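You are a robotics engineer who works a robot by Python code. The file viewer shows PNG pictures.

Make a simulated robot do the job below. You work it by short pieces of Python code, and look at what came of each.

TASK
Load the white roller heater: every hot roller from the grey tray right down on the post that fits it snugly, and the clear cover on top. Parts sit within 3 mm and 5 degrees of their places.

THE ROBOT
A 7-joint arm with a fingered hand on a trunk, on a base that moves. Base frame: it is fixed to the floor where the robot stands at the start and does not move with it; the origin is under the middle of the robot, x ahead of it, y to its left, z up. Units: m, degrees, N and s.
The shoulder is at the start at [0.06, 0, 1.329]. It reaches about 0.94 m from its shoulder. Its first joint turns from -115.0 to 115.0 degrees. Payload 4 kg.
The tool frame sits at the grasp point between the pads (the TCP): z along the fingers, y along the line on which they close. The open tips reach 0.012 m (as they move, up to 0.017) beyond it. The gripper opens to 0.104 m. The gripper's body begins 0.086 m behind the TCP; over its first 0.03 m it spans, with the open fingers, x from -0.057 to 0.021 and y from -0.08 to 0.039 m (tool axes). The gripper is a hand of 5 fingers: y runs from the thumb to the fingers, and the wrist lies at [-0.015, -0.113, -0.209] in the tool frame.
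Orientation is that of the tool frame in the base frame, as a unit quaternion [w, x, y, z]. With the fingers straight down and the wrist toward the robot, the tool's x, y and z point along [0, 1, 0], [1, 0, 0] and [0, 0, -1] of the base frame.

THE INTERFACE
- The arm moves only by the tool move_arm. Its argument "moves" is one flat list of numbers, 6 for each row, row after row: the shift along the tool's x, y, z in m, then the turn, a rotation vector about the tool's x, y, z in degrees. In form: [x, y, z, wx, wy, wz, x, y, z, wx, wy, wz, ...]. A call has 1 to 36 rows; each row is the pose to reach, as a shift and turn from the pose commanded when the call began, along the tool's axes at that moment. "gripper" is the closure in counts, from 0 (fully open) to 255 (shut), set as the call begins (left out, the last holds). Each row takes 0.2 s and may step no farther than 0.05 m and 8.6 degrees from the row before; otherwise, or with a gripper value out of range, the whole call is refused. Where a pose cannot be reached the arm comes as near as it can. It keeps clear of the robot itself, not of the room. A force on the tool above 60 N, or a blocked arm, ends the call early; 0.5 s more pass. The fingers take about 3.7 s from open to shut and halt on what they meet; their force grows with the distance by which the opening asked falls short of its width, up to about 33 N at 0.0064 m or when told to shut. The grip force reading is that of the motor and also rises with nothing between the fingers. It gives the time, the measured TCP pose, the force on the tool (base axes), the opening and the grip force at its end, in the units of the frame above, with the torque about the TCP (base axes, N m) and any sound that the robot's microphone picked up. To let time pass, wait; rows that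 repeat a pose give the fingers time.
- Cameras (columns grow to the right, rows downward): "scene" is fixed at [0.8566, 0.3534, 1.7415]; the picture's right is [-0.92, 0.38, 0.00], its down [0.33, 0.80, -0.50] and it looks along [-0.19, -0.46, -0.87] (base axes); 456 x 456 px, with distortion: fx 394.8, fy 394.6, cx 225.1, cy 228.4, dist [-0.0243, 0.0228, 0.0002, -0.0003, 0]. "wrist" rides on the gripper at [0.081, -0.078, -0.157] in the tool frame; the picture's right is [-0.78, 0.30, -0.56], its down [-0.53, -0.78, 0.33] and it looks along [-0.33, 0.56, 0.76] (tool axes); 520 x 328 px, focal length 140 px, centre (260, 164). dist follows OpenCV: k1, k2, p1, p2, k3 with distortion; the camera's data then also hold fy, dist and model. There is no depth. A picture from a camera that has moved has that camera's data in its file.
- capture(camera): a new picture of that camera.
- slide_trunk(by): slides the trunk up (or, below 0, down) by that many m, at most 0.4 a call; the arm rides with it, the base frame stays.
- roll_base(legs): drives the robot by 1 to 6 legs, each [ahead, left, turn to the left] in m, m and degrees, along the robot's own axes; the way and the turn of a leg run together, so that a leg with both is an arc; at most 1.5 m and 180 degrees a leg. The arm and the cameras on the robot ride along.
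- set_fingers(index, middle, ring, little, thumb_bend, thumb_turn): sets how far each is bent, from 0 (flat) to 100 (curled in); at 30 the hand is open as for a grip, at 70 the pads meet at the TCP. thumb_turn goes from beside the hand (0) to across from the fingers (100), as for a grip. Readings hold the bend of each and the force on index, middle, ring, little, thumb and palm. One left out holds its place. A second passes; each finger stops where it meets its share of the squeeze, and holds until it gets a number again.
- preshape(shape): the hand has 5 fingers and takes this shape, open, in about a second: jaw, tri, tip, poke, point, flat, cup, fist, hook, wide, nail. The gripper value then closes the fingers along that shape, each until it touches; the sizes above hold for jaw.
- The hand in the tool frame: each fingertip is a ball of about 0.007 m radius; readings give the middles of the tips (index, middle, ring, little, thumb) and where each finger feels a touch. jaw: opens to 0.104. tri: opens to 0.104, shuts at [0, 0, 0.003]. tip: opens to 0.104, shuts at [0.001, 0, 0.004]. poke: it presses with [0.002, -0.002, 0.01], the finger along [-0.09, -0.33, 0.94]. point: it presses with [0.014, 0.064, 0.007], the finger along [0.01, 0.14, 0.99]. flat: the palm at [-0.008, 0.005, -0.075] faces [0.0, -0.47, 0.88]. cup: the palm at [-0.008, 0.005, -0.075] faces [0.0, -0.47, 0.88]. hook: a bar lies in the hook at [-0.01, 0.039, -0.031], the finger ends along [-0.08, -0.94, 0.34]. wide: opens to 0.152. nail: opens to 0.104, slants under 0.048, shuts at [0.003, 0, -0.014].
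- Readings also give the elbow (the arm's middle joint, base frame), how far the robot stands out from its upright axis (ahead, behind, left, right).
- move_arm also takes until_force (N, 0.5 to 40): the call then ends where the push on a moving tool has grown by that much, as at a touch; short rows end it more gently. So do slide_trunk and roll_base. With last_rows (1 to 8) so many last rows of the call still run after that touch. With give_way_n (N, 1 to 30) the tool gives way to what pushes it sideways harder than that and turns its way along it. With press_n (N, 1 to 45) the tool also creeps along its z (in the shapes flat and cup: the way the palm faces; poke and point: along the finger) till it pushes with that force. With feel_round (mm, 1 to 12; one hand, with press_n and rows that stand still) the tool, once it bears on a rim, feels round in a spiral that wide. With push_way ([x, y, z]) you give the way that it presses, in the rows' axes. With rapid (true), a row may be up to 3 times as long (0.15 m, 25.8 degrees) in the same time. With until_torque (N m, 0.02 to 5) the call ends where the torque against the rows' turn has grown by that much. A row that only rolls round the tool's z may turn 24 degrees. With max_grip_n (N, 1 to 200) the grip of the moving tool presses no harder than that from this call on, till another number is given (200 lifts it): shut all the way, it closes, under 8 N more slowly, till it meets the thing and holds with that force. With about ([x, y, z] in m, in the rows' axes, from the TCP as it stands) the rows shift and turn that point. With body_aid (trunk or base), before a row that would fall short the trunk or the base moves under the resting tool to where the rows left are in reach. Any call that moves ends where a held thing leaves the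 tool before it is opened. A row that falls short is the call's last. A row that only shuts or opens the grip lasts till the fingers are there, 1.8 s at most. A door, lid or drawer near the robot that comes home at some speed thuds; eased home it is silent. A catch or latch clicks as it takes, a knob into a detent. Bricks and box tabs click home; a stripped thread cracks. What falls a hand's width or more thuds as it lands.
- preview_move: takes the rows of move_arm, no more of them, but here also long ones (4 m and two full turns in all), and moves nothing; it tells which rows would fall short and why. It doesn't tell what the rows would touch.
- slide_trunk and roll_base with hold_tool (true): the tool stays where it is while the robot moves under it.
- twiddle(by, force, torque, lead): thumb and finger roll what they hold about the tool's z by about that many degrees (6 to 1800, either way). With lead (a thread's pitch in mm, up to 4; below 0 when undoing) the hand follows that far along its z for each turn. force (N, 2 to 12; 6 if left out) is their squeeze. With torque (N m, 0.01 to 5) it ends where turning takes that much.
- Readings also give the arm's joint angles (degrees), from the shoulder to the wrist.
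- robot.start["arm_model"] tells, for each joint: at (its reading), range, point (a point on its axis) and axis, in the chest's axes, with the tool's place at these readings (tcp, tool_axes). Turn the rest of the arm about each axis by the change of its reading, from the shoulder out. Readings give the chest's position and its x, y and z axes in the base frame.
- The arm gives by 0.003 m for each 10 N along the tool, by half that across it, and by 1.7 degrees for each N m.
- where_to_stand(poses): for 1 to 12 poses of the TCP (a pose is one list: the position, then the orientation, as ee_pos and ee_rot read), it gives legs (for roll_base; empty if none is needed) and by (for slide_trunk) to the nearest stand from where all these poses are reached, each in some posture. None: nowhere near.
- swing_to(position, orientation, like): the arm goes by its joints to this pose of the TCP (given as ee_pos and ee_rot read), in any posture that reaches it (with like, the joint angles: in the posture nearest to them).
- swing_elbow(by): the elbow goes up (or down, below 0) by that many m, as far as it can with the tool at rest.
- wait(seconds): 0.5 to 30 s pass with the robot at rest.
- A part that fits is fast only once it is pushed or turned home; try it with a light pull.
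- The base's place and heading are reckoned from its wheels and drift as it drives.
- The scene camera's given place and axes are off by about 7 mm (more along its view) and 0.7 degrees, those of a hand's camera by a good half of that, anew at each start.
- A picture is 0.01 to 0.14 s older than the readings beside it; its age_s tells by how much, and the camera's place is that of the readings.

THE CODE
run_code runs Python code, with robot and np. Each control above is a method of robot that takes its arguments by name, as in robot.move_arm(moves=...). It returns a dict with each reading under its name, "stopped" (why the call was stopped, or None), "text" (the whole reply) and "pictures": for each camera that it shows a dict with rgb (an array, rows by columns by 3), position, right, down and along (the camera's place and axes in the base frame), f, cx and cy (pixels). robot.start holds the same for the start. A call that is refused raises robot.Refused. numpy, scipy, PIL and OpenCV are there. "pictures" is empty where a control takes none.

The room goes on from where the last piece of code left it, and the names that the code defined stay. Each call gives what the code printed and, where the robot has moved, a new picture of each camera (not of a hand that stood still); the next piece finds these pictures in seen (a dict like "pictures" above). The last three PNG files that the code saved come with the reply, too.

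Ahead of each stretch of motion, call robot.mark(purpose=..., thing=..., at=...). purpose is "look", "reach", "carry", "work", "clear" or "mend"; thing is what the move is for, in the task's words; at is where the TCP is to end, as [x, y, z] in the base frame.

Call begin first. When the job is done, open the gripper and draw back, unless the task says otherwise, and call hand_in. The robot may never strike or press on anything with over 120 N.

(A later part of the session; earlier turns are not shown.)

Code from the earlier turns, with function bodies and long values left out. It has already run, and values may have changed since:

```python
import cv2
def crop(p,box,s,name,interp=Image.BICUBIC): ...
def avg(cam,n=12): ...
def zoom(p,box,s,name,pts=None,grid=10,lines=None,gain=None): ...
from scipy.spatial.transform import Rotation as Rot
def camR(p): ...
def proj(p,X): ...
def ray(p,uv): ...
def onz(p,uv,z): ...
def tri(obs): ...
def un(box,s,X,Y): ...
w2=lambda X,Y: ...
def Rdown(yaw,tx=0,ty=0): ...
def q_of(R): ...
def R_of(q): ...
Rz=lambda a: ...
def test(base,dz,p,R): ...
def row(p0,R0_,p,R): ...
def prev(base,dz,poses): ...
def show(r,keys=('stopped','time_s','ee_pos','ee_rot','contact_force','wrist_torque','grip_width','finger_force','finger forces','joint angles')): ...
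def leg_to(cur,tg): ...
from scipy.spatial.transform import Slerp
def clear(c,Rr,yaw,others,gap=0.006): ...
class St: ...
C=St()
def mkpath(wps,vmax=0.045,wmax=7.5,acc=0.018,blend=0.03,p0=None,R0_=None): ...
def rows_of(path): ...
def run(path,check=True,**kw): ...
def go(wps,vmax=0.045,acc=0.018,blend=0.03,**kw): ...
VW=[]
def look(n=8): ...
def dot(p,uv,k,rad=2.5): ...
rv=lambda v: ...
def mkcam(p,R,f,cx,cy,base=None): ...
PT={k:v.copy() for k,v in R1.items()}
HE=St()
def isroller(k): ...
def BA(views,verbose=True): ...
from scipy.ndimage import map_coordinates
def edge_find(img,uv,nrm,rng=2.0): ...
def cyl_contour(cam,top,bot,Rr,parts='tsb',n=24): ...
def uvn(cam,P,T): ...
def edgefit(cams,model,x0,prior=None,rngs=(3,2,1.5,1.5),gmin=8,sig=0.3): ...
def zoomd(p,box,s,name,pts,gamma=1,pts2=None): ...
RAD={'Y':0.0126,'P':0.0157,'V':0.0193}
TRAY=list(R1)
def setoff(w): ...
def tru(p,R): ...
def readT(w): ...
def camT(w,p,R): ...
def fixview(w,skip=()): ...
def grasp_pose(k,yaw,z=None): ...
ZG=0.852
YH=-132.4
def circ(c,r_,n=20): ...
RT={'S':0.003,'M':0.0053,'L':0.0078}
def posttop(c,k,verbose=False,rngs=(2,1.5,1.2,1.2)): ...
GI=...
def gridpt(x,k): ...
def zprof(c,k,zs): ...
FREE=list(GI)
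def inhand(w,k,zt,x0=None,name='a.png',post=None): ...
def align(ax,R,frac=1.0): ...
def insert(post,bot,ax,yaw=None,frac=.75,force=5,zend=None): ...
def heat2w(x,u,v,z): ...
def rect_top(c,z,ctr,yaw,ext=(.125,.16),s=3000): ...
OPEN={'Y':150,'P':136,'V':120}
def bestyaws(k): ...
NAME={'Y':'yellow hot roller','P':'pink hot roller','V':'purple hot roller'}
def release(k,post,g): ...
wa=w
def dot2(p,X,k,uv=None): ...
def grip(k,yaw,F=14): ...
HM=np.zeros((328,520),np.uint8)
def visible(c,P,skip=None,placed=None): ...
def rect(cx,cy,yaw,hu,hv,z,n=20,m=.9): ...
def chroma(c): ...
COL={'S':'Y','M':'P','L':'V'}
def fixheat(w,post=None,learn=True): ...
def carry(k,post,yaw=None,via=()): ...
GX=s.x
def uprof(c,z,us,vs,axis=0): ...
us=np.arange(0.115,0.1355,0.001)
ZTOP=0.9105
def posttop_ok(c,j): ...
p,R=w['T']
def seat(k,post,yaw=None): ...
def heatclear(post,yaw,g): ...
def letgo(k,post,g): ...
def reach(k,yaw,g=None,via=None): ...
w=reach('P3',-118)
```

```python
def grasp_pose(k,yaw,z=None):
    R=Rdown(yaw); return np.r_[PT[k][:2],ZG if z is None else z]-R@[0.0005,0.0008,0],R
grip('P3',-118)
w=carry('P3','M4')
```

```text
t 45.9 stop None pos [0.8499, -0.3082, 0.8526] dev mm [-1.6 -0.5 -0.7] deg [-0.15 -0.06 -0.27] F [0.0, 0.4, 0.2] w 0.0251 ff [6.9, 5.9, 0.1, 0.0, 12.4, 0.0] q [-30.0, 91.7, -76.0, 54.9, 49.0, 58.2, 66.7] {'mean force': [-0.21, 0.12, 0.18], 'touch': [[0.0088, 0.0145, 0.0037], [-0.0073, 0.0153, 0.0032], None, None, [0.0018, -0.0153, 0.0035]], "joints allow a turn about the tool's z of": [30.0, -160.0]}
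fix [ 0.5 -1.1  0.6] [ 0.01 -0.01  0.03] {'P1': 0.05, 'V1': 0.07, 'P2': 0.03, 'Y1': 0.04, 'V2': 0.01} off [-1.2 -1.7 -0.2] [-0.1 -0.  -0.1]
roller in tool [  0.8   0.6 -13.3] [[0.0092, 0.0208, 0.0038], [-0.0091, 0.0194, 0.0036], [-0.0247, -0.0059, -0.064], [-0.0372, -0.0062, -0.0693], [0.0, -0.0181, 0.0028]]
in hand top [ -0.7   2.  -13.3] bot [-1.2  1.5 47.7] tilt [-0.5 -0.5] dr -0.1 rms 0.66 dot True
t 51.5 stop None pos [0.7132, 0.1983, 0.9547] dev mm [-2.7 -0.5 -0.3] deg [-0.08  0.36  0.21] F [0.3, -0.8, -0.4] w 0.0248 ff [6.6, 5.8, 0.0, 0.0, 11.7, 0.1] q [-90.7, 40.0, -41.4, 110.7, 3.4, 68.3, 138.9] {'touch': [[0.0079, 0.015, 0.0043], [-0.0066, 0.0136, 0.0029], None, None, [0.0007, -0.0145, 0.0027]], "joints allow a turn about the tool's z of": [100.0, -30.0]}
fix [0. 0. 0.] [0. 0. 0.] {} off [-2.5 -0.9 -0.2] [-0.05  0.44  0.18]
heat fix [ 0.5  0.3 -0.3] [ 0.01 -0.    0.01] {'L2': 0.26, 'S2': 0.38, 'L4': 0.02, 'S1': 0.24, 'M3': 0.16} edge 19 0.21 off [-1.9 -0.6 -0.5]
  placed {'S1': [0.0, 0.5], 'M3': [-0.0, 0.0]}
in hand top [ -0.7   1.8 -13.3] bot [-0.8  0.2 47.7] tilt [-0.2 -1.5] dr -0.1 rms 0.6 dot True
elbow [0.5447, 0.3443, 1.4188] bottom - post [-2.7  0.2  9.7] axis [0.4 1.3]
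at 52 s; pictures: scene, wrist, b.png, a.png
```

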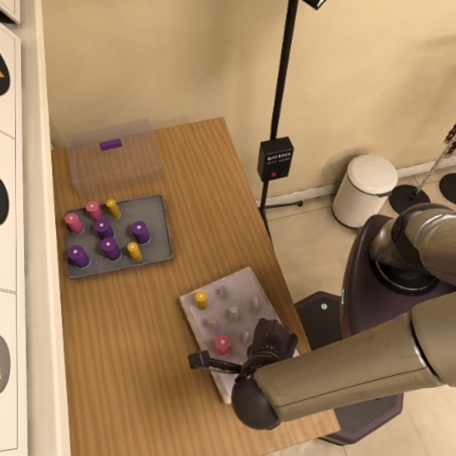

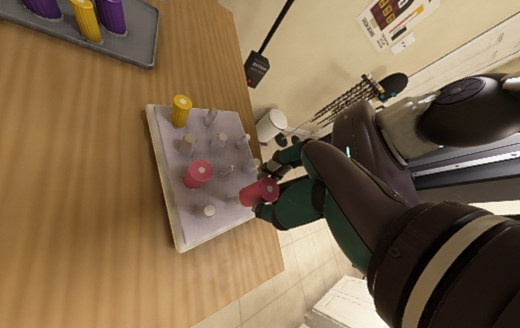

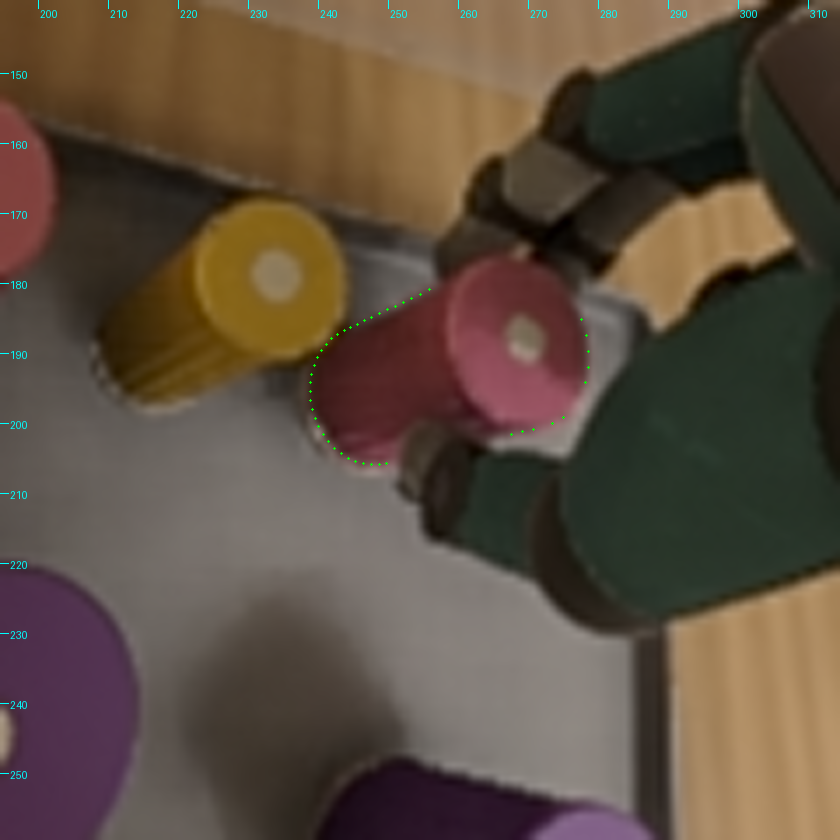

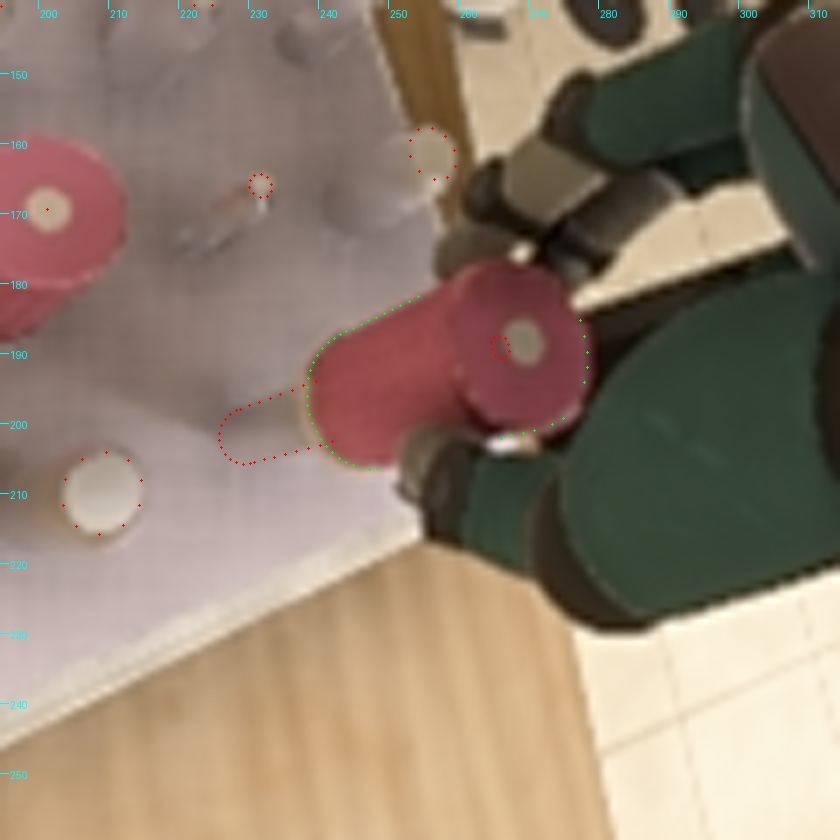

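```python
zb=seat('P3','M4')
print(heatclear('M4',YH,OPEN['Y'])); bestyaws('Y1')
```

```text
t 55.4 stop None pos [0.7168, 0.1978, 0.8954] dev mm [-2.1 -1.8  0.2] deg [ 0.04  0.21 -0.23] F [-2.3, -1.1, 2.4] w 0.0246 ff [7.2, 7.5, 0.1, 0.0, 11.4, 0.0] q [-87.7, 49.3, -37.2, 109.1, 7.6, 61.8, 139.7] {'touch': [[0.007, 0.0147, 0.004], [-0.008, 0.0155, 0.0046], None, None, [-0.0007, -0.0151, 0.0018]], "joints allow a turn about the tool's z of": [100.0, -60.0]}
bottom z 0.8477
fix [0. 0. 0.] [0. 0. 0.] {} off [-1.7 -1.4 -0.1] [ 0.04  0.28 -0.17]
heat fix [ 0.   0.5 -0.2] [ 0.   -0.    0.01] {'M2': 0.04, 'S2': 0.27, 'S1': 0.11, 'M3': 0.18} edge 18 0.04 off [-1.7 -1.  -0.3]
  placed {'S1': [0.2, 0.5], 'M3': [0.1, -0.1]}
dot on seated plane [ 1.  -0.6]
bottom z 0.8472
0.015543252353301078
Y1 {-150: 8, -140: 8, -130: 6, -120: 6, -110: 8, -100: 12, -90: 17, -80: 16, -70: 10, -60: 4, -50: -1, -40: -7, -30: -10, -20: -10, -10: -7, 0: -10}
at 55 s; pictures: scene, wrist, a.png
```

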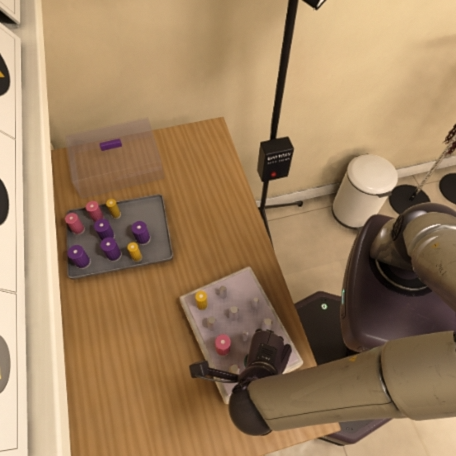

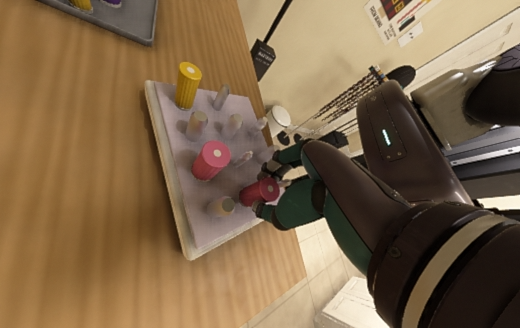

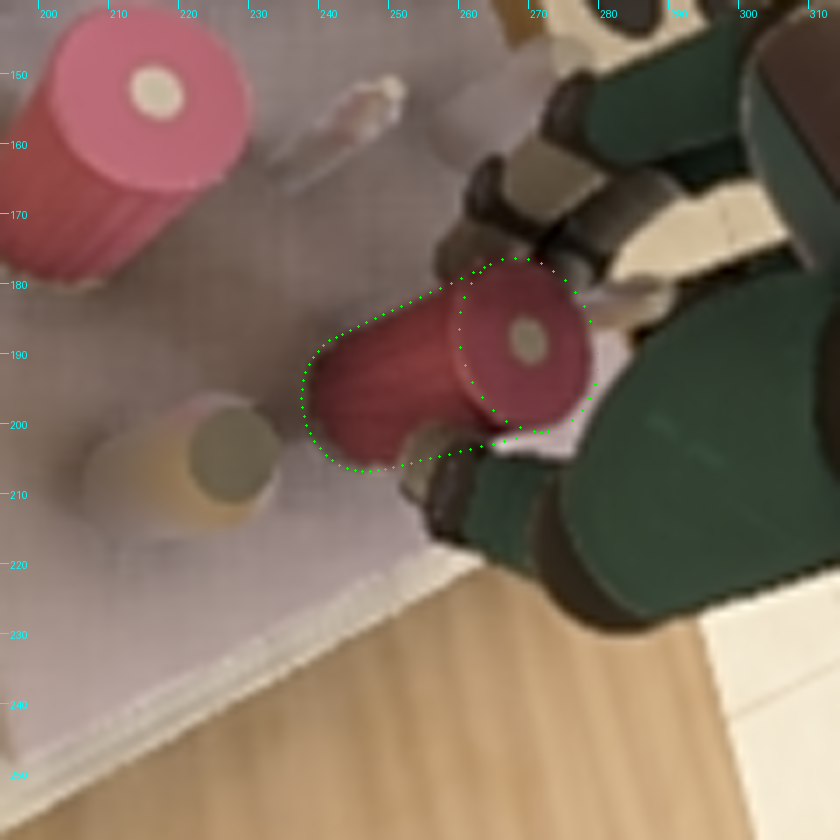

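```python
letgo('P3','M4',OPEN['Y'])
w=reach('Y1',-92)
q=w['T'][1].T@(PT['Y1']-w['T'][0]); assert np.linalg.norm(q[:2])<0.0045
grip('Y1',-92)
w=carry('Y1','S2')
```

```text
t 57.5 stop None pos [0.7165, 0.1987, 0.8961] dev mm [-2.4 -0.9 -0.1] deg [ 0.14  0.17 -0.12] F [-0.1, -0.2, 0.8] w 0.0437 ff [0.0, 0.1, 0.0, 0.1, 0.0, 0.0] q [-87.9, 49.0, -37.3, 109.3, 7.6, 61.7, 139.7] {'mean force': [-0.24, 0.31, -0.04], "joints allow a turn about the tool's z of": [100.0, -60.0]}
fix [0. 0. 0.] [0. 0. 0.] {} off [-2.1 -0.5 -0.1] [ 0.18  0.18 -0.06]
heat fix [ 0.4  0.3 -0.3] [-0.    0.   -0.01] {'M2': 0.19, 'S2': 0.1, 'L4': 0.16, 'S1': 0.1, 'M3': 0.08} edge 16 0.11 off [-1.7 -0.2 -0.4]
  placed {'S1': [0.2, 0.5], 'M3': [0.0, -0.0], 'M4': [0.5, 0.1]}
t 62.5 stop None pos [0.8967, -0.3193, 0.8554] dev mm [-0.6 -1.3 -0.6] deg [-0.16  0.07 -0.25] F [0.0, -0.5, 0.3] w 0.0437 ff [0.1, 0.0, 0.1, 0.0, 0.1, 0.0] q [-16.0, 73.2, -29.0, 55.7, -8.7, 34.9, 69.6] {"joints allow a turn about the tool's z of": [40.0, -120.0]}
fix [ 0.2 -0.2 -0.4] [-0.01  0.02  0.01] {'V3': 0.01, 'P1': 0.06, 'V4': 0.07, 'V1': 0.06, 'P2': 0.05, 'Y1': 0.1, 'V2': 0.03} off [-0.1 -1.6 -0.9] [-0.12  0.09 -0.22]
elbow [0.703, 0.0336, 1.2515] roller in tool [ -0.2   1.  -11.2]
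t 64.1 stop None pos [0.8965, -0.3188, 0.8522] dev mm [-0.1 -0.5 -0.7] deg [ 0.11 -0.03  0.07] F [0.5, -0.3, 0.5] w 0.0197 ff [4.7, 4.9, 0.0, 0.0, 9.7, 0.0] q [-15.5, 73.2, -28.4, 55.8, -8.6, 34.4, 68.8] {'mean force': [0.0, 0.1, 0.15], 'touch': [[0.0056, 0.0113, 0.0039], [-0.0062, 0.0093, 0.0034], None, None, [0.0, -0.0136, 0.0016]], "joints allow a turn about the tool's z of": [40.0, -120.0]}
fix [-0.2 -1.1 -0. ] [-0.01 -0.02  0.01] {'V3': 0.03, 'P1': 0.04, 'V4': 0.06, 'V1': 0.13, 'P2': 0.11, 'V2': 0.06} off [-0.3 -1.4 -1.1] [ 0.07 -0.06  0.13]
roller in tool [  0.8   0.8 -14.5] [[0.0093, 0.0147, 0.0037], [-0.009, 0.0134, 0.0032], [-0.0249, -0.0071, -0.058], [-0.0355, -0.0076, -0.0638], [0.0006, -0.0175, 0.0025]]
in hand top [  0.2  -0.9 -14.5] bot [-0.7 -0.  46.5] tilt [-0.9  0.8] dr -0.4 rms 0.35 dot True
t 68.1 stop None pos [0.7178, 0.1431, 0.9564] dev mm [-0.3  0.3  1.4] deg [-0.1   0.13  0.07] F [-0.2, 0.4, 0.1] w 0.0179 ff [6.0, 6.5, 0.0, 0.0, 12.0, 0.0] q [-83.3, 38.6, -41.4, 112.7, -1.2, 64.2, 135.3] {'touch': [[0.0051, 0.012, 0.0045], [-0.0073, 0.0097, 0.0042], None, None, [-0.0007, -0.0127, 0.0029]], "joints allow a turn about the tool's z of": [110.0, -60.0]}
fix [ 0.  -0.1  0.3] [-0.04 -0.01 -0.  ] {'Y2': 0.03, 'V2': 0.05} off [-0.6 -0.1  1.5] [-0.06  0.08  0.08]
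heat fix [-0.2  0.1  0.6] [-0.02 -0.01  0.02] {'Y2': 0.05, 'V2': 0.04, 'L1': 0.18, 'L2': 0.17, 'L4': 0.05, 'S1': 0.08, 'M3': 0.19, 'M4': 0.06} edge 18 0.12 off [-0.8  0.1  1.8]
  placed {'S1': [0.3, 0.3], 'M3': [0.1, 0.1], 'M4': [0.4, 0.0]}
in hand top [ -0.3  -0.7 -14.5] bot [ 0.2 -1.7 46.5] tilt [ 0.4 -0.9] dr -0.3 rms 0.73 dot True
elbow [0.5589, 0.3203, 1.4235] bottom - post [ 0.7  1.4 13.3] axis [0.8 0.2]
at 68 s; pictures: scene, wrist, b.png, a.png
```

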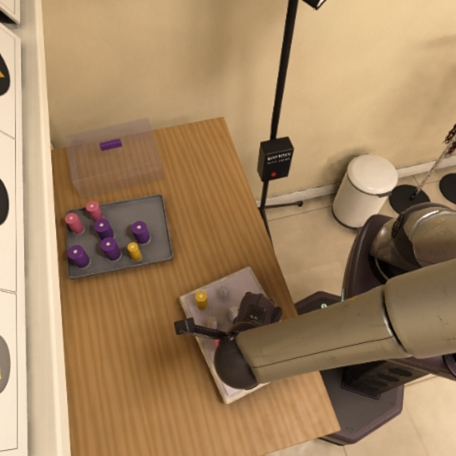

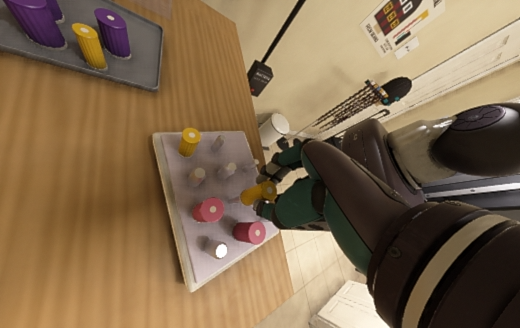

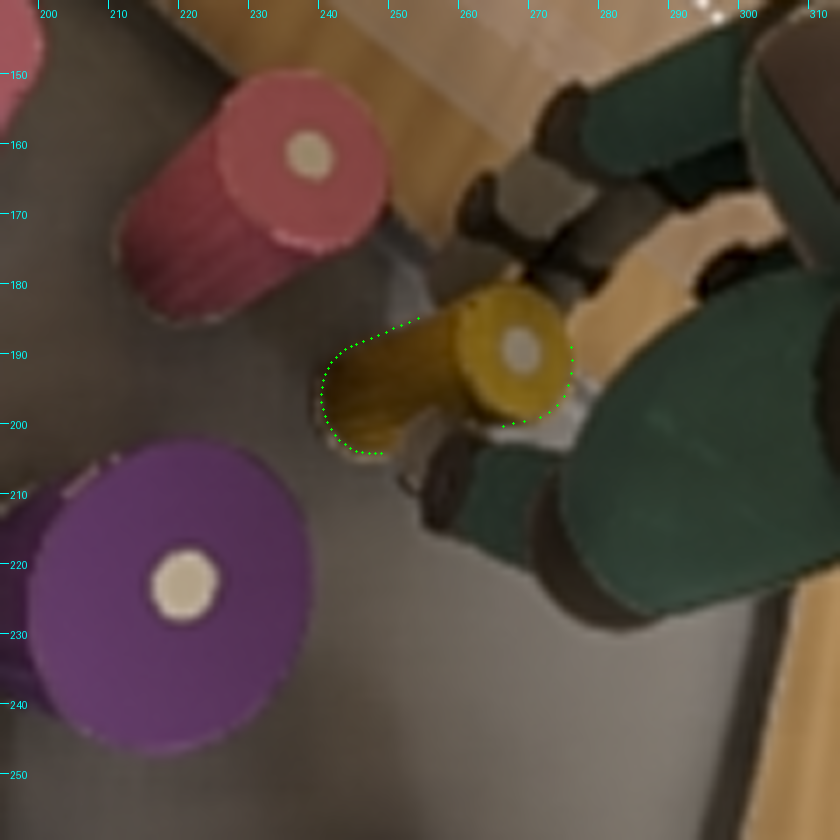

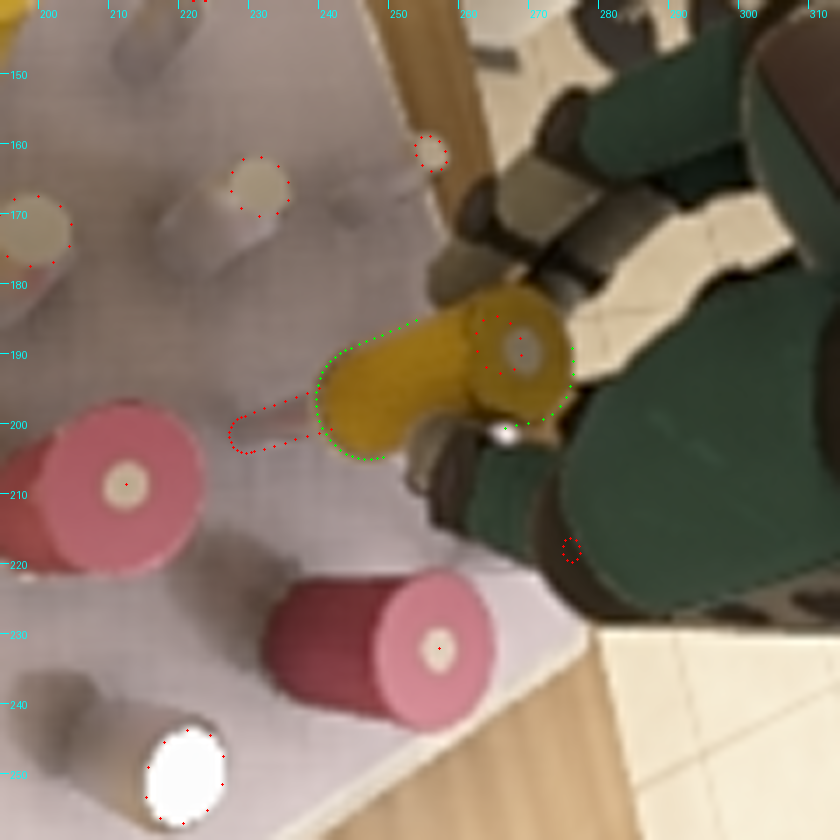

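```python
_seat=seat
def seat(k,post,yaw=None):
    C.dp[2]=.4*C.dp[2]-.6*.0008
    return _seat(k,post,yaw)
zb=seat('Y1','S2')
print(heatclear('S2',YH,OPEN['V']),heatclear('S2',YH,150)); bestyaws('V2'); bestyaws('Y2'); bestyaws('V3'); bestyaws('V1')
```

```text
t 71.8 stop None pos [0.7176, 0.1411, 0.8952] dev mm [-0.4 -0.5  2. ] deg [-0.21  0.17  0.05] F [0.9, 0.3, 3.9] w 0.0179 ff [6.6, 6.6, 0.1, 0.0, 13.1, 0.1] q [-79.8, 48.1, -36.9, 111.8, 2.9, 56.9, 135.4] {'touch': [[0.0064, 0.0112, 0.004], [-0.007, 0.0095, 0.0029], None, None, [-0.0002, -0.012, 0.0032]], "joints allow a turn about the tool's z of": [110.0, -80.0]}
bottom z 0.8487
fix [0. 0. 0.] [0. 0. 0.] {} off [-0.9 -0.5  1.2] [-0.21  0.21  0.08]
heat fix [-0.1  0.4  0.2] [-0.01  0.   -0.01] {'L1': 0.16, 'L4': 0.14, 'S1': 0.22} edge 17 0.19 off [-1.  -0.1  1.4]
  placed {'S1': [0.4, 0.6]}
dot on seated plane [-0.2 -0.3]
bottom z 0.8482
0.010640960571106297 0.01074325235330116
V2 {-150: 5, -140: 0, -130: -5, -120: -6, -110: -2, -100: 3, -90: 10, -80: 17, -70: 24, -60: 30, -50: 26, -40: 25, -30: 24, -20: 19, -10: 16, 0: 15}
Y2 {-150: -5, -140: -7, -130: -6, -120: -5, -110: -7, -100: -6, -90: -2, -80: 2, -70: 4, -60: 0, -50: -2, -40: -2, -30: 0, -20: -2, -10: -2, 0: 0}
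V3 {-150: 17, -140: 22, -130: 22, -120: 24, -110: 29, -100: 35, -90: 34, -80: 34, -70: 36, -60: 36, -50: 29, -40: 22, -30: 16, -20: 12, -10: 10, 0: 11}
V1 {-150: 22, -140: 19, -130: 12, -120: 4, -110: -1, -100: -7, -90: -9, -80: -8, -70: -3, -60: 1, -50: 6, -40: 13, -30: 17, -20: 17, -10: 20, 0: 25}
at 72 s; pictures: scene, wrist, a.png
```

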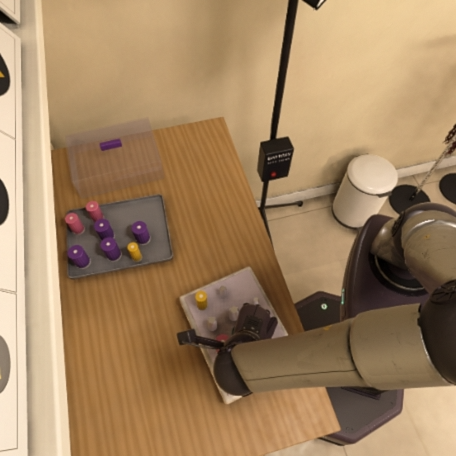

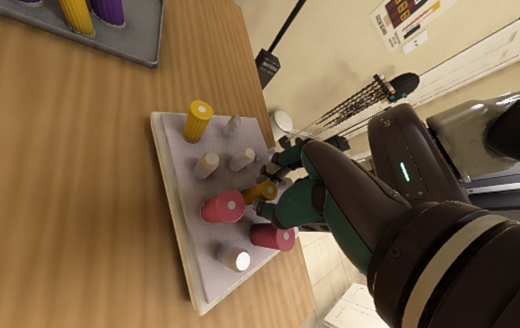

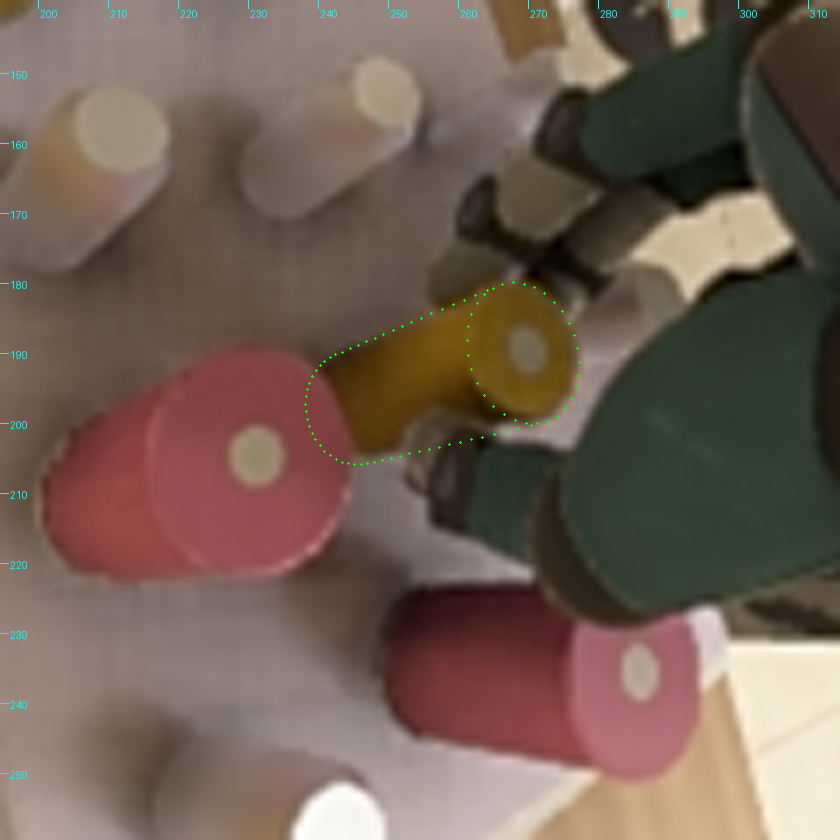

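```python
letgo('Y1','S2',140)
for j in ('L4','L1'): print(j,{y:round(1e3*heatclear(j,y,128),1) for y in (-140,-132,-125,-110,-90,-70,-60,-50,-42,-35)})
w=reach('V2',-80,g=OPEN['V'])
q=w['T'][1].T@(PT['V2']-w['T'][0]); assert np.linalg.norm(q[:2])<0.0045
grip('V2',-80)
w=carry('V2','L1')
```

```text
t 72.9 stop None pos [0.7178, 0.1406, 0.8946] dev mm [-0.2 -1.   0.4] deg [-0.21  0.17  0.05] F [-0.1, 0.7, -0.4] w 0.0461 ff [0.0, 0.0, 0.0, 0.0, 0.0, 0.0] q [-79.7, 48.2, -36.9, 111.7, 2.9, 56.8, 135.3] {'mean force': [0.08, 0.1, 0.78], "joints allow a turn about the tool's z of": [110.0, -80.0]}
fix [0. 0. 0.] [0. 0. 0.] {} off [ 0.3 -1.  -0.1] [-0.2   0.19  0.08]
heat fix [-0.7  0.3  0. ] [-0.01  0.01 -0.01] {'L1': 0.1, 'L4': 0.12, 'S1': 0.13} edge 18 0.19 off [-0.4 -0.8 -0.1]
  placed {'S1': [0.4, 0.6], 'S2': [-0.0, -0.5]}
L4 {-140: np.float64(-0.5), -132: np.float64(5.0), -125: np.float64(0.6), -110: np.float64(-7.7), -90: np.float64(-7.4), -70: np.float64(-9.1), -60: np.float64(-5.1), -50: np.float64(1.0), -42: np.float64(6.5), -35: np.float64(8.1)}
L1 {-140: np.float64(5.4), -132: np.float64(8.5), -125: np.float64(3.7), -110: np.float64(-4.6), -90: np.float64(-8.6), -70: np.float64(-6.0), -60: np.float64(-2.0), -50: np.float64(4.1), -42: np.float64(9.6), -35: np.float64(14.0)}
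t 76.4 stop None pos [0.8505, -0.2168, 0.8567] dev mm [-0.5 -0.6  0.7] deg [0.14 0.11 0.06] F [0.4, -0.4, 1.2] w 0.0543 ff [0.0, 0.0, 0.1, 0.1, 0.0, 0.1] q [-26.2, 60.3, -28.9, 86.9, -19.1, 14.2, 73.0] {"joints allow a turn about the tool's z of": [110.0, -50.0]}
fix [ 0.2 -0.6 -0.5] [-0.02  0.02  0.02] {'V3': 0.06, 'P1': 0.07, 'V4': 0.03, 'V1': 0.08, 'P2': 0.05, 'Y2': 0.15, 'V2': 0.07} off [ 0.1 -0.7 -0.5] [0.09 0.2  0.15]
elbow [0.6907, 0.0979, 1.3224] roller in tool [ -0.6   1.6 -10.9]
t 77.9 stop None pos [0.8494, -0.2156, 0.8531] dev mm [-0.8  1.5  0.5] deg [0.43 0.23 0.13] F [0.0, 0.1, 0.2] w 0.0315 ff [6.3, 4.4, 0.1, 0.0, 11.2, 0.1] q [-26.2, 60.7, -29.0, 87.0, -19.0, 13.9, 73.2] {'mean force': [0.33, 0.02, 0.15], 'touch': [[0.0077, 0.0181, 0.0033], [-0.0069, 0.0166, 0.0032], None, None, [0.0003, -0.0187, 0.0023]], "joints allow a turn about the tool's z of": [110.0, -50.0]}
fix [ 0.8 -0.8 -0. ] [-0.03  0.01  0.02] {'V3': 0.06, 'P1': 0.11, 'V4': 0.02, 'V1': 0.07, 'P2': 0.04, 'Y2': 0.08} off [ 0.   0.4 -0.4] [0.4  0.24 0.16]
roller in tool [  0.3   1.9 -14.1] [[0.0094, 0.0214, 0.0036], [-0.0087, 0.0215, 0.0028], [-0.0258, -0.0066, -0.0582], [-0.0359, -0.0084, -0.0637], [-0.0004, -0.0242, 0.0025]]
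in hand top [  0.4  -0.5 -14.1] bot [ 0.6 -1.1 46.9] tilt [ 0.2 -0.6] dr -0.6 rms 0.57 dot True
t 81.5 stop None pos [0.7736, 0.0883, 0.9565] dev mm [-0.6 -0.6  1.5] deg [-0.03  0.41  0.1 ] F [0.2, 0.8, -0.9] w 0.0299 ff [6.9, 6.4, 0.1, 0.1, 12.9, 0.0] q [-70.4, 43.3, -37.9, 102.3, -4.5, 65.4, 130.1] {'touch': [[0.0083, 0.0173, 0.005], [-0.0065, 0.0177, 0.0047], None, None, [0.0004, -0.0192, 0.0033]], "joints allow a turn about the tool's z of": [100.0, -360.0]}
fix [-0.3 -0.1  0.3] [-0.03 -0.01 -0.03] {'V4': 0.01, 'V1': 0.04, 'Y2': 0.04} off [-0.7 -1.   1.1] [-0.06  0.43  0.08]
heat fix [-0.4 -0.   0.4] [-0.02 -0.   -0.01] {'V4': 0.03, 'V1': 0.05, 'Y2': 0.03, 'L4': 0.14, 'S1': 0.1, 'M3': 0.06, 'M4': 0.03} edge 17 0.18 off [-0.8 -0.9  1.3]
  placed {'S1': [0.4, 0.3], 'M3': [0.1, -0.0], 'M4': [0.5, 0.0]}
in hand top [  0.2  -1.  -14.1] bot [ 0.9 -2.1 46.9] tilt [ 0.7 -1. ] dr -0.6 rms 0.3 dot True
elbow [0.6084, 0.2912, 1.4054] bottom - post [ 1.3 -0.1 12.4] axis [ 0.9 -0.2]
at 82 s; pictures: scene, wrist, b.png, a.png
```

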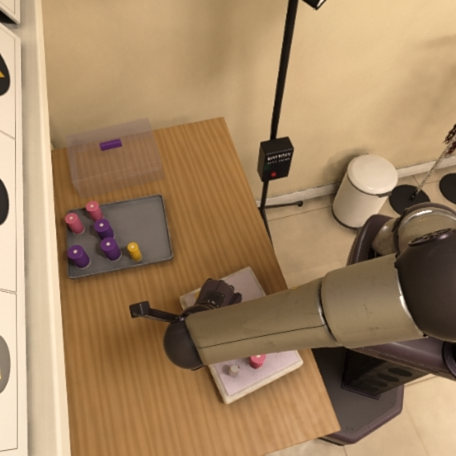

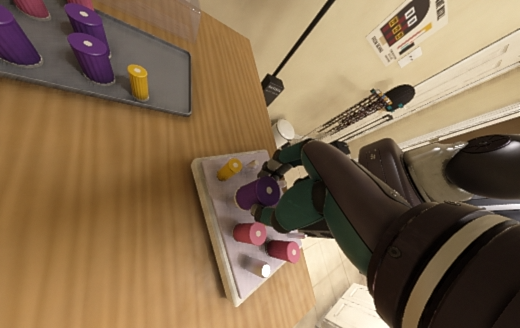

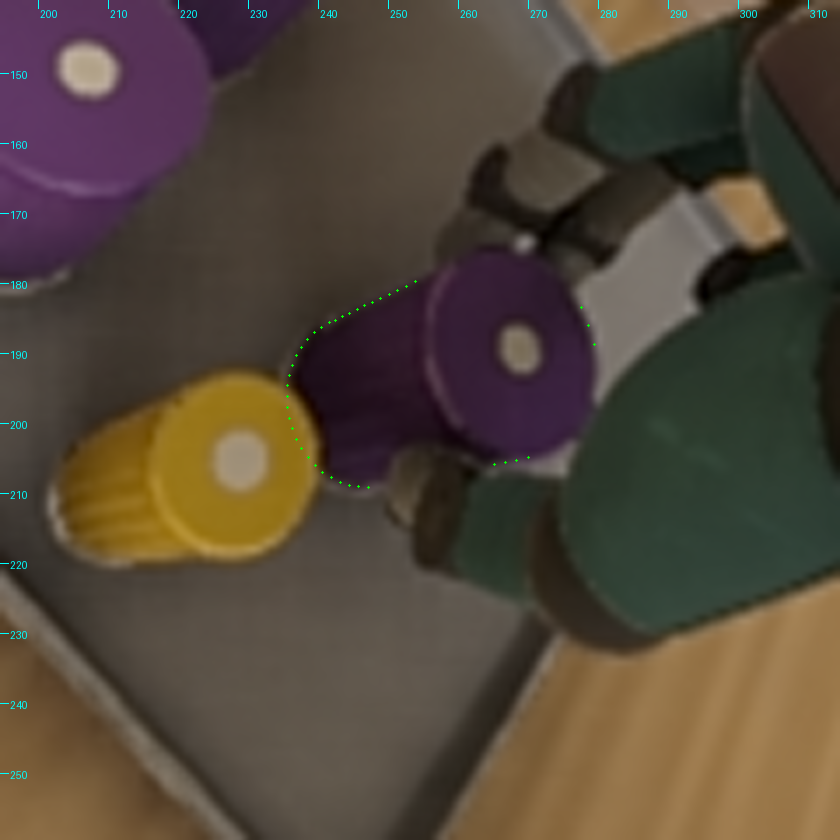

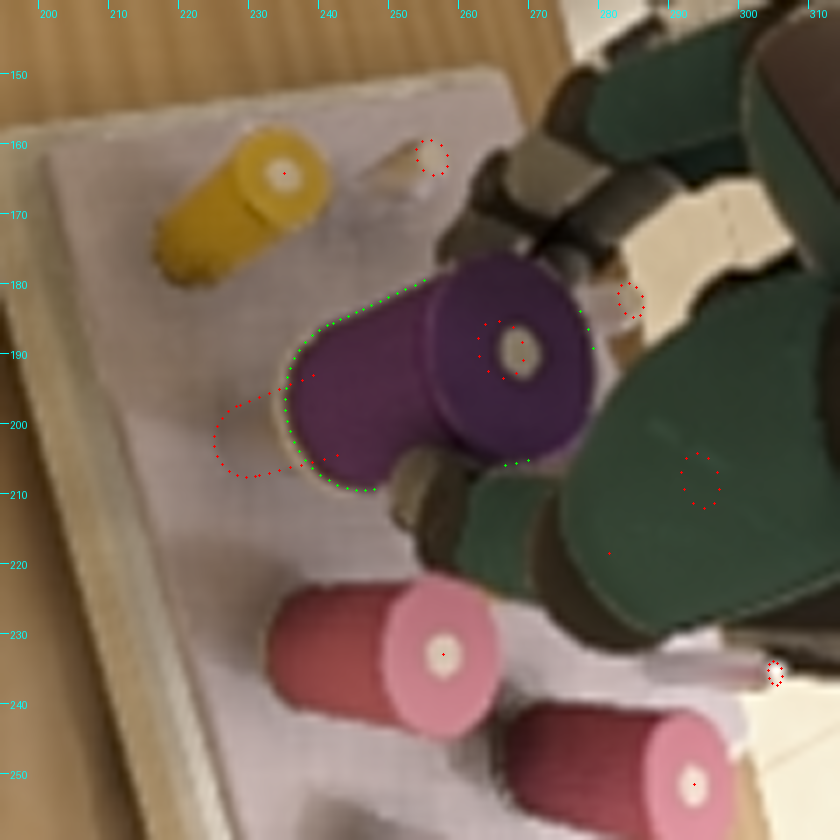

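```python
zb=seat('V2','L1')
bestyaws('Y2'); bestyaws('V4'); bestyaws('V1')
```

```text
t 85.3 stop None pos [0.7726, 0.0867, 0.8961] dev mm [-0.9 -2.1  2.2] deg [-0.01  0.14  0.15] F [0.7, -1.0, 3.6] w 0.0299 ff [7.3, 6.5, 0.0, 0.0, 13.2, 0.0] q [-68.1, 51.2, -34.7, 101.7, -1.4, 59.0, 131.1] {'touch': [[0.0088, 0.0165, 0.0038], [-0.0068, 0.017, 0.0041], None, None, [-0.0007, -0.0198, 0.0036]], "joints allow a turn about the tool's z of": [110.0, -360.0]}
bottom z 0.8492
fix [-0.   0.2 -0.4] [0.02 0.01 0.01] {'Y2': 0.02} off [-1.1 -1.5  1.7] [-0.05  0.24  0.06]
heat fix [ 0.  1. -0.] [-0.01  0.   -0.  ] {'Y2': 0.02, 'L4': 0.21, 'S1': 0.11, 'M4': 0.15} edge 18 0.15 off [-1.  -0.7  2. ]
  placed {'S1': [0.3, 0.3], 'M4': [0.6, -0.2]}
dot on seated plane [-0.3  0.1]
bottom z 0.849
Y2 {-150: 26, -140: 32, -130: 37, -120: 33, -110: 28, -100: 23, -90: 16, -80: 10, -70: 4, -60: 0, -50: -2, -40: -2, -30: 0, -20: -2, -10: -2, 0: 0}
V4 {-150: 17, -140: 10, -130: 3, -120: -3, -110: -8, -100: -10, -90: -8, -80: -10, -70: -9, -60: -5, -50: 1, -40: 0, -30: -1, -20: 0, -10: 5, 0: 9}
V1 {-150: 22, -140: 19, -130: 12, -120: 4, -110: -1, -100: -7, -90: -9, -80: -8, -70: -3, -60: 1, -50: 6, -40: 13, -30: 17, -20: 17, -10: 20, 0: 25}
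at 85 s; pictures: scene, wrist, a.png
```

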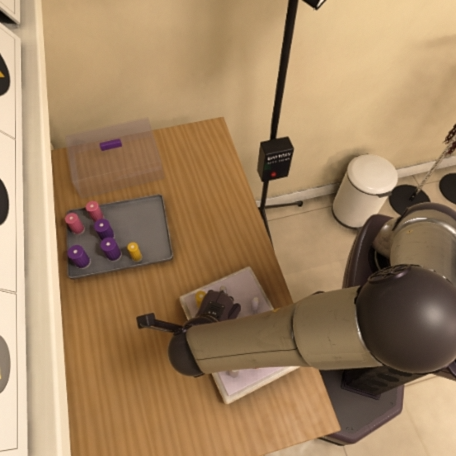

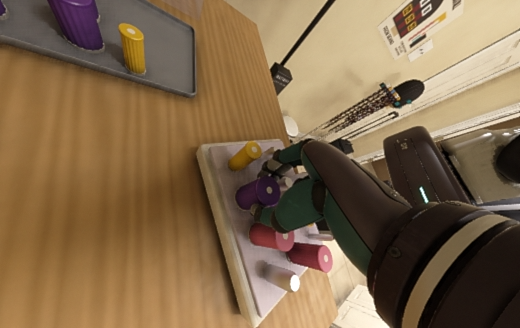

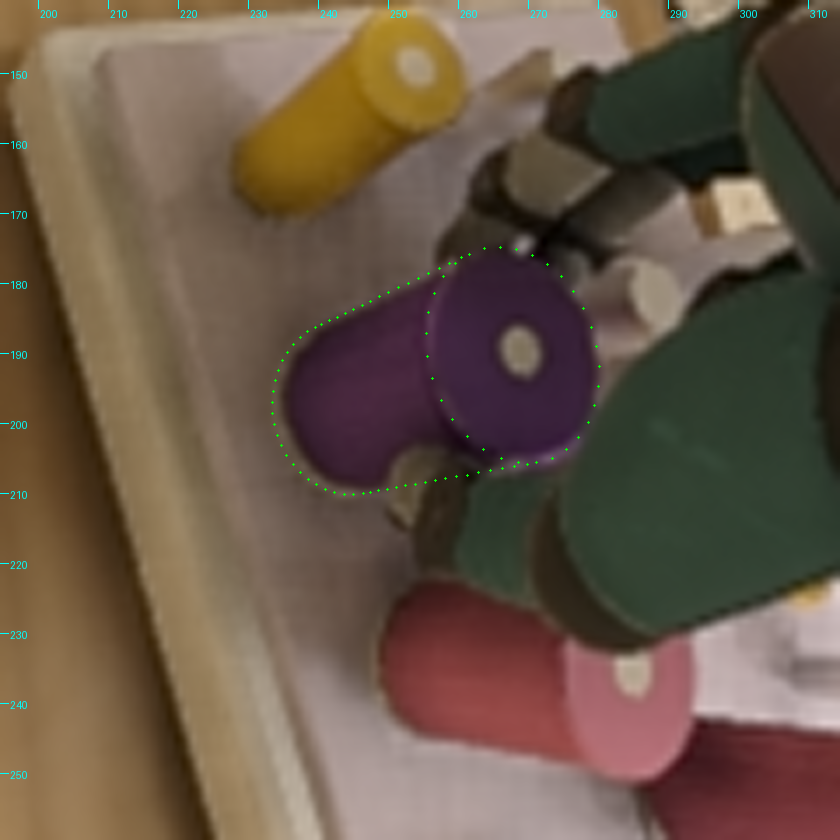

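```python
def grasp_pose(k,yaw,z=None):
    R=Rdown(yaw); return np.r_[PT[k][:2],ZG if z is None else z]-R@[0.0002,0.0004,0],R
letgo('V2','L1',138)
w=reach('Y2',-128)
q=w['T'][1].T@(PT['Y2']-w['T'][0]); assert np.linalg.norm(q[:2])<0.0045
grip('Y2',-128)
w=carry('Y2','S3')
```

```text
t 86.5 stop None pos [0.7719, 0.089, 0.8942] dev mm [-1.6  0.2 -0.7] deg [-0.08  0.29  0.15] F [-0.7, 0.5, -0.8] w 0.0473 ff [0.0, 0.1, 0.0, 0.0, 0.1, 0.0] q [-68.1, 51.4, -34.7, 101.6, -1.3, 59.0, 131.2] {'mean force': [0.11, -0.1, 0.67], "joints allow a turn about the tool's z of": [110.0, -360.0]}
fix [ 0.4 -0.1  0.1] [-0.   -0.    0.02] {'Y2': 0.02} off [-1.1  0.1 -0.1] [-0.08  0.34  0.13]
heat fix [ 0.5 -0.2 -0.2] [-0.02 -0.01 -0.  ] {'Y2': 0.04, 'L4': 0.3, 'S1': 0.18, 'M4': 0.04} edge 17 -0.06 off [-1.  -0.  -0.4]
  placed {'S1': [0.5, 0.3], 'L1': [0.3, 0.4], 'M4': [0.6, -0.1]}
t 89.5 stop None pos [0.882, -0.1672, 0.8562] dev mm [-1.   1.1  0.2] deg [-0.13  0.59 -0.32] F [0.3, 0.2, -0.3] w 0.0471 ff [0.1, 0.1, 0.0, 0.0, 0.0, 0.1] q [-33.8, 71.9, -34.7, 62.7, -3.0, 60.6, 107.7] {"joints allow a turn about the tool's z of": [70.0, -100.0]}
fix [-0.3 -0.8 -0.5] [0.02 0.02 0.02] {'V3': 0.05, 'P1': 0.09, 'V4': 0.09, 'V1': 0.05, 'P2': 0.04, 'Y2': 0.04} off [-1.  -0.2 -1.3] [-0.07  0.57 -0.25]
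elbow [0.7313, 0.1326, 1.259] roller in tool [  1.3   1.5 -11.6]
t 91.0 stop None pos [0.8812, -0.1687, 0.8521] dev mm [-1.9  1.  -1.1] deg [ 0.25  0.1  -0.17] F [-0.5, 0.4, 0.2] w 0.0158 ff [3.1, 2.0, 0.1, 0.0, 5.4, 0.0] q [-33.5, 71.7, -34.5, 63.3, -2.9, 59.4, 107.3] {'mean force': [0.11, -0.17, 0.26], 'touch': [[0.0064, 0.0068, 0.0051], [-0.0064, 0.0084, 0.0043], None, None, [0.0, -0.0149, 0.0024]], "joints allow a turn about the tool's z of": [60.0, -100.0]}
fix [-0.2 -0.4  0.3] [-0.02  0.02  0.02] {'V3': 0.03, 'P1': 0.09, 'V4': 0.07, 'V1': 0.08, 'P2': 0.1} off [-0.9 -0.2 -0.6] [ 0.25  0.12 -0.09]
roller in tool [  0.4   0.3 -13.8] [[0.0091, 0.0109, 0.0046], [-0.0097, 0.0127, 0.0039], [-0.0253, -0.0067, -0.056], [-0.0365, -0.0082, -0.0617], [-0.0002, -0.0217, 0.0027]]
in hand top [ -1.2  -3.4 -13.8] bot [-0.1 -4.9 47.2] tilt [ 0.9 -1.4] dr -0.7 rms 0.65 dot True
t 95.1 stop None pos [0.66, 0.1969, 0.9545] dev mm [-1.9  0.1 -0.5] deg [-0.    0.1   0.01] F [0.2, 0.7, -0.1] w 0.013 ff [8.8, 6.1, 0.1, 0.0, 14.8, 0.0] q [-91.2, 32.3, -36.1, 120.7, -1.8, 64.1, 147.2] {'touch': [[0.0067, 0.0073, 0.0053], [-0.0064, 0.009, 0.0047], None, None, [-0.0008, -0.0145, 0.0026]], "joints allow a turn about the tool's z of": [110.0, -100.0]}
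fix [0. 0. 0.] [0. 0. 0.] {} off [-1.5 -0.3 -0.9] [-0.01  0.07 -0.01]
heat fix [-0.1 -0.  -0. ] [-0.    0.01  0.02] {'M1': 0.08, 'L2': 0.29, 'L4': 0.06, 'S1': 0.22, 'L1': 0.16, 'M3': 0.11, 'S2': 0.11, 'M4': 0.07} edge 19 0.3 off [-1.5 -0.3 -0.9]
  placed {'S1': [0.2, 0.6], 'L1': [0.2, 0.5], 'M3': [0.1, 0.1], 'S2': [-0.2, -0.6], 'M4': [0.6, 0.0]}
in hand top [ -0.6  -2.1 -13.8] bot [-2.5 -4.  47.2] tilt [-1.8 -1.8] dr 0.3 rms 0.77 dot True
elbow [0.5163, 0.3187, 1.446] bottom - post [-0.3  4.4  9.9] axis [-0.1  2.3]
at 95 s; pictures: scene, wrist, b.png, a.png
```

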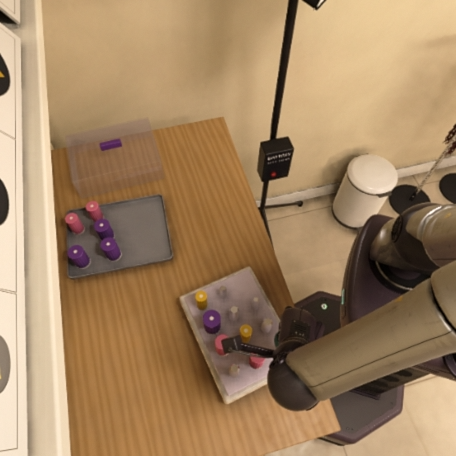

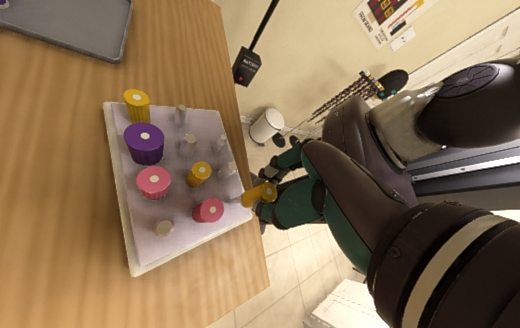

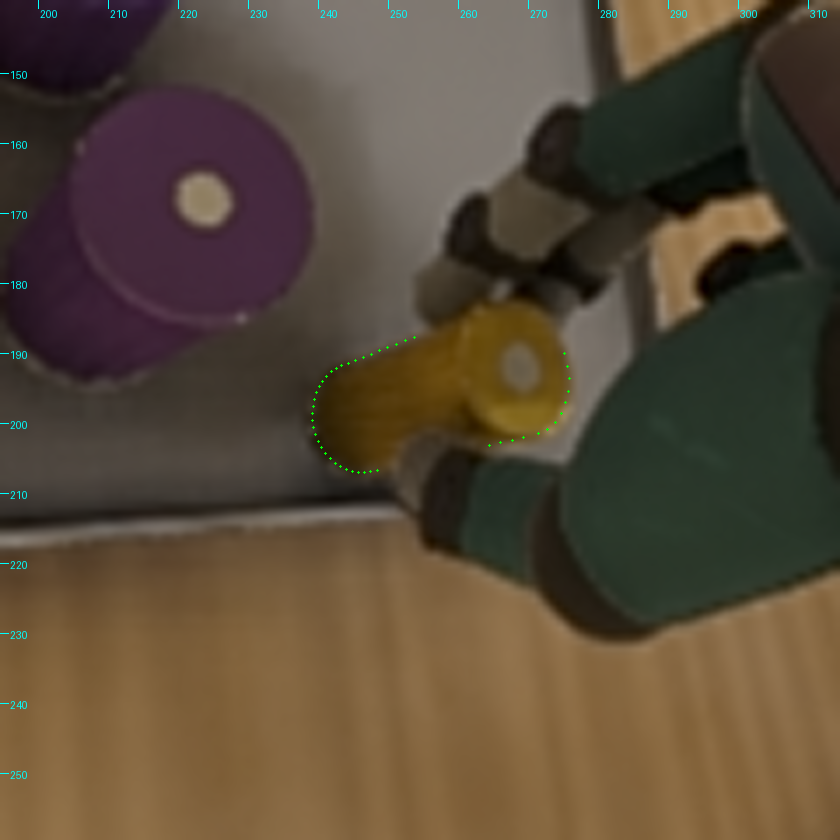

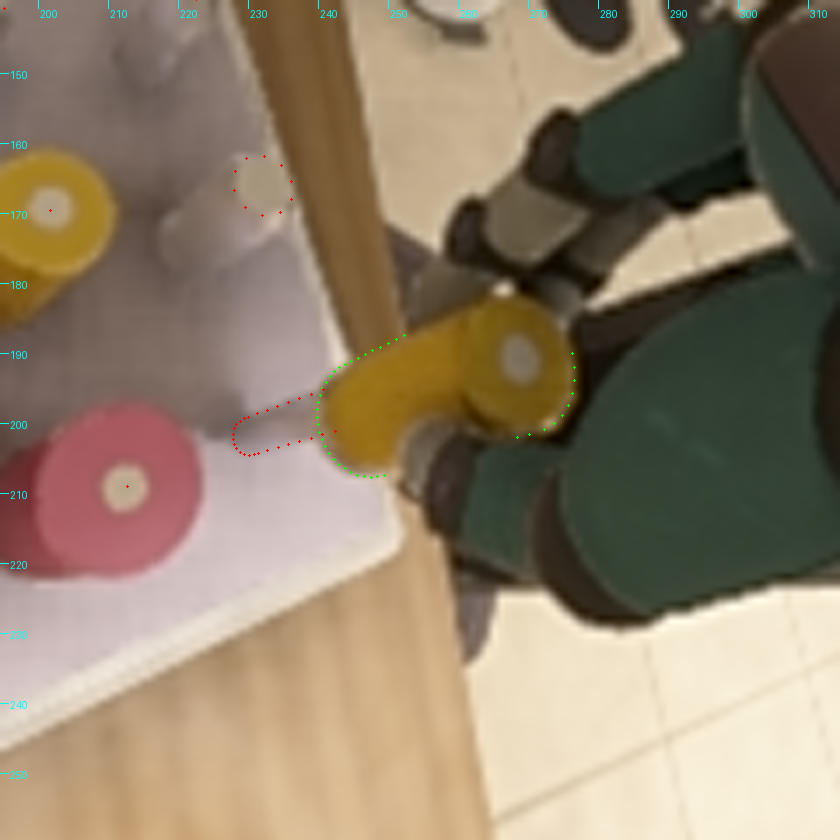

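```python
def inhand2(w,k,zt,mode,dr,x0=None,name=None):
    a=w['f32']; ch={'b':a[...,2:3],'g':a[...,1:2],'rgb':a,'ratio':(200*a[...,2]/(a[...,0]+3))[...,None],'diff':(a[...,0]-1.6*a[...,2])[...,None]}[mode]
    h=mkcam(HE.t,HE.R,*HE.K,base={'f32':ch}); h3=dict(h,f32=a); Rr=RAD[k[0]]
    tips=np.array(w['r']['fingertips']); th=tips[4]
    occ=[(tips[0],.0095),(tips[1],.0095),(tips[0]+[0,.006,-.012],.010),(tips[1]+[0,.006,-.012],.010),(tips[1]+[0,.01,-.024],.010),(tips[0]+[0,.01,-.024],.010)]+[(th+np.array([0,-.45,-.9])*s,.0098) for s in np.arange(0,.041,.005)]
    ou=np.array([proj(h,o[0]) for o in occ]); orad=np.array([o[1]*140/((o[0]-HE.t)@HE.R[:,2]) for o in occ])
    def ends(x): 
        top=np.array([x[0],x[1],zt]); ax=np.array([x[2]-x[0],x[3]-x[1],.061]); ax/=np.linalg.norm(ax); return top,ax
    def model(c,x):
        top,ax=ends(x); P,T,L=cyl_contour(c,top+ax*.0006,top+ax*.057,Rr+dr); uv=proj(c,P)
        m=(np.linalg.norm(uv[:,None]-ou[None],axis=-1)>orad).all(1)
        m&=~((L=='t')&(((P-top)[:,:2]@(HE.t-top)[:2])>0))
        m&=(uv[:,0]-276)+(uv[:,1]-200)*.55<-1
        return P,T,m
    x=np.zeros(4) if x0 is None else x0
    d=dot2(h3,ends(x)[0],k)
    def prior(x): return np.r_[x[:4]/0.01,([] if d is None else np.tile((proj(h,ends(x)[0])-d)/0.3,10))]
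    x,ob,s=edgefit([h],model,x,prior,gmin=10)
    top,ax=ends(x); bot=top+ax*.061; P,T,m=model(h,x)
    print(mode,'top',(top*1e3).round(1),'bot',(bot*1e3).round(1),'tilt',np.degrees(ax[:2]).round(1),'rms',np.sqrt(np.mean(s.fun**2)).round(2))
    if name: zoomd(w,(222,170,285,218),15,name,proj(h,P[m]),1)
    return bot,ax
x0=np.array([-.0006,-.002,-.002,-.004])
F_=[inhand2(w,'Y2',C.zt,'b',-.0005,x0),inhand2(w,'Y2',C.zt,'rgb',-.0005,x0,'a.png'),inhand2(w,'Y2',C.zt,'ratio',-.0008,x0),inhand2(w,'Y2',C.zt,'diff',-.0003,x0,'b.png')]
```

```text
b top [ -0.6  -2.1 -13.8] bot [-1.3 -4.9 47.1] tilt [-0.6 -2.7] rms 1.0
rgb top [ -0.6  -2.1 -13.8] bot [-1.1 -5.1 47.1] tilt [-0.4 -2.8] rms 1.11
ratio top [ -0.6  -2.1 -13.8] bot [-2.3 -3.4 47.2] tilt [-1.6 -1.2] rms 1.18
diff top [ -0.5  -2.1 -13.8] bot [-2.4 -4.1 47.1] tilt [-1.8 -1.9] rms 0.84
at 95 s; pictures: a.png, b.png
```

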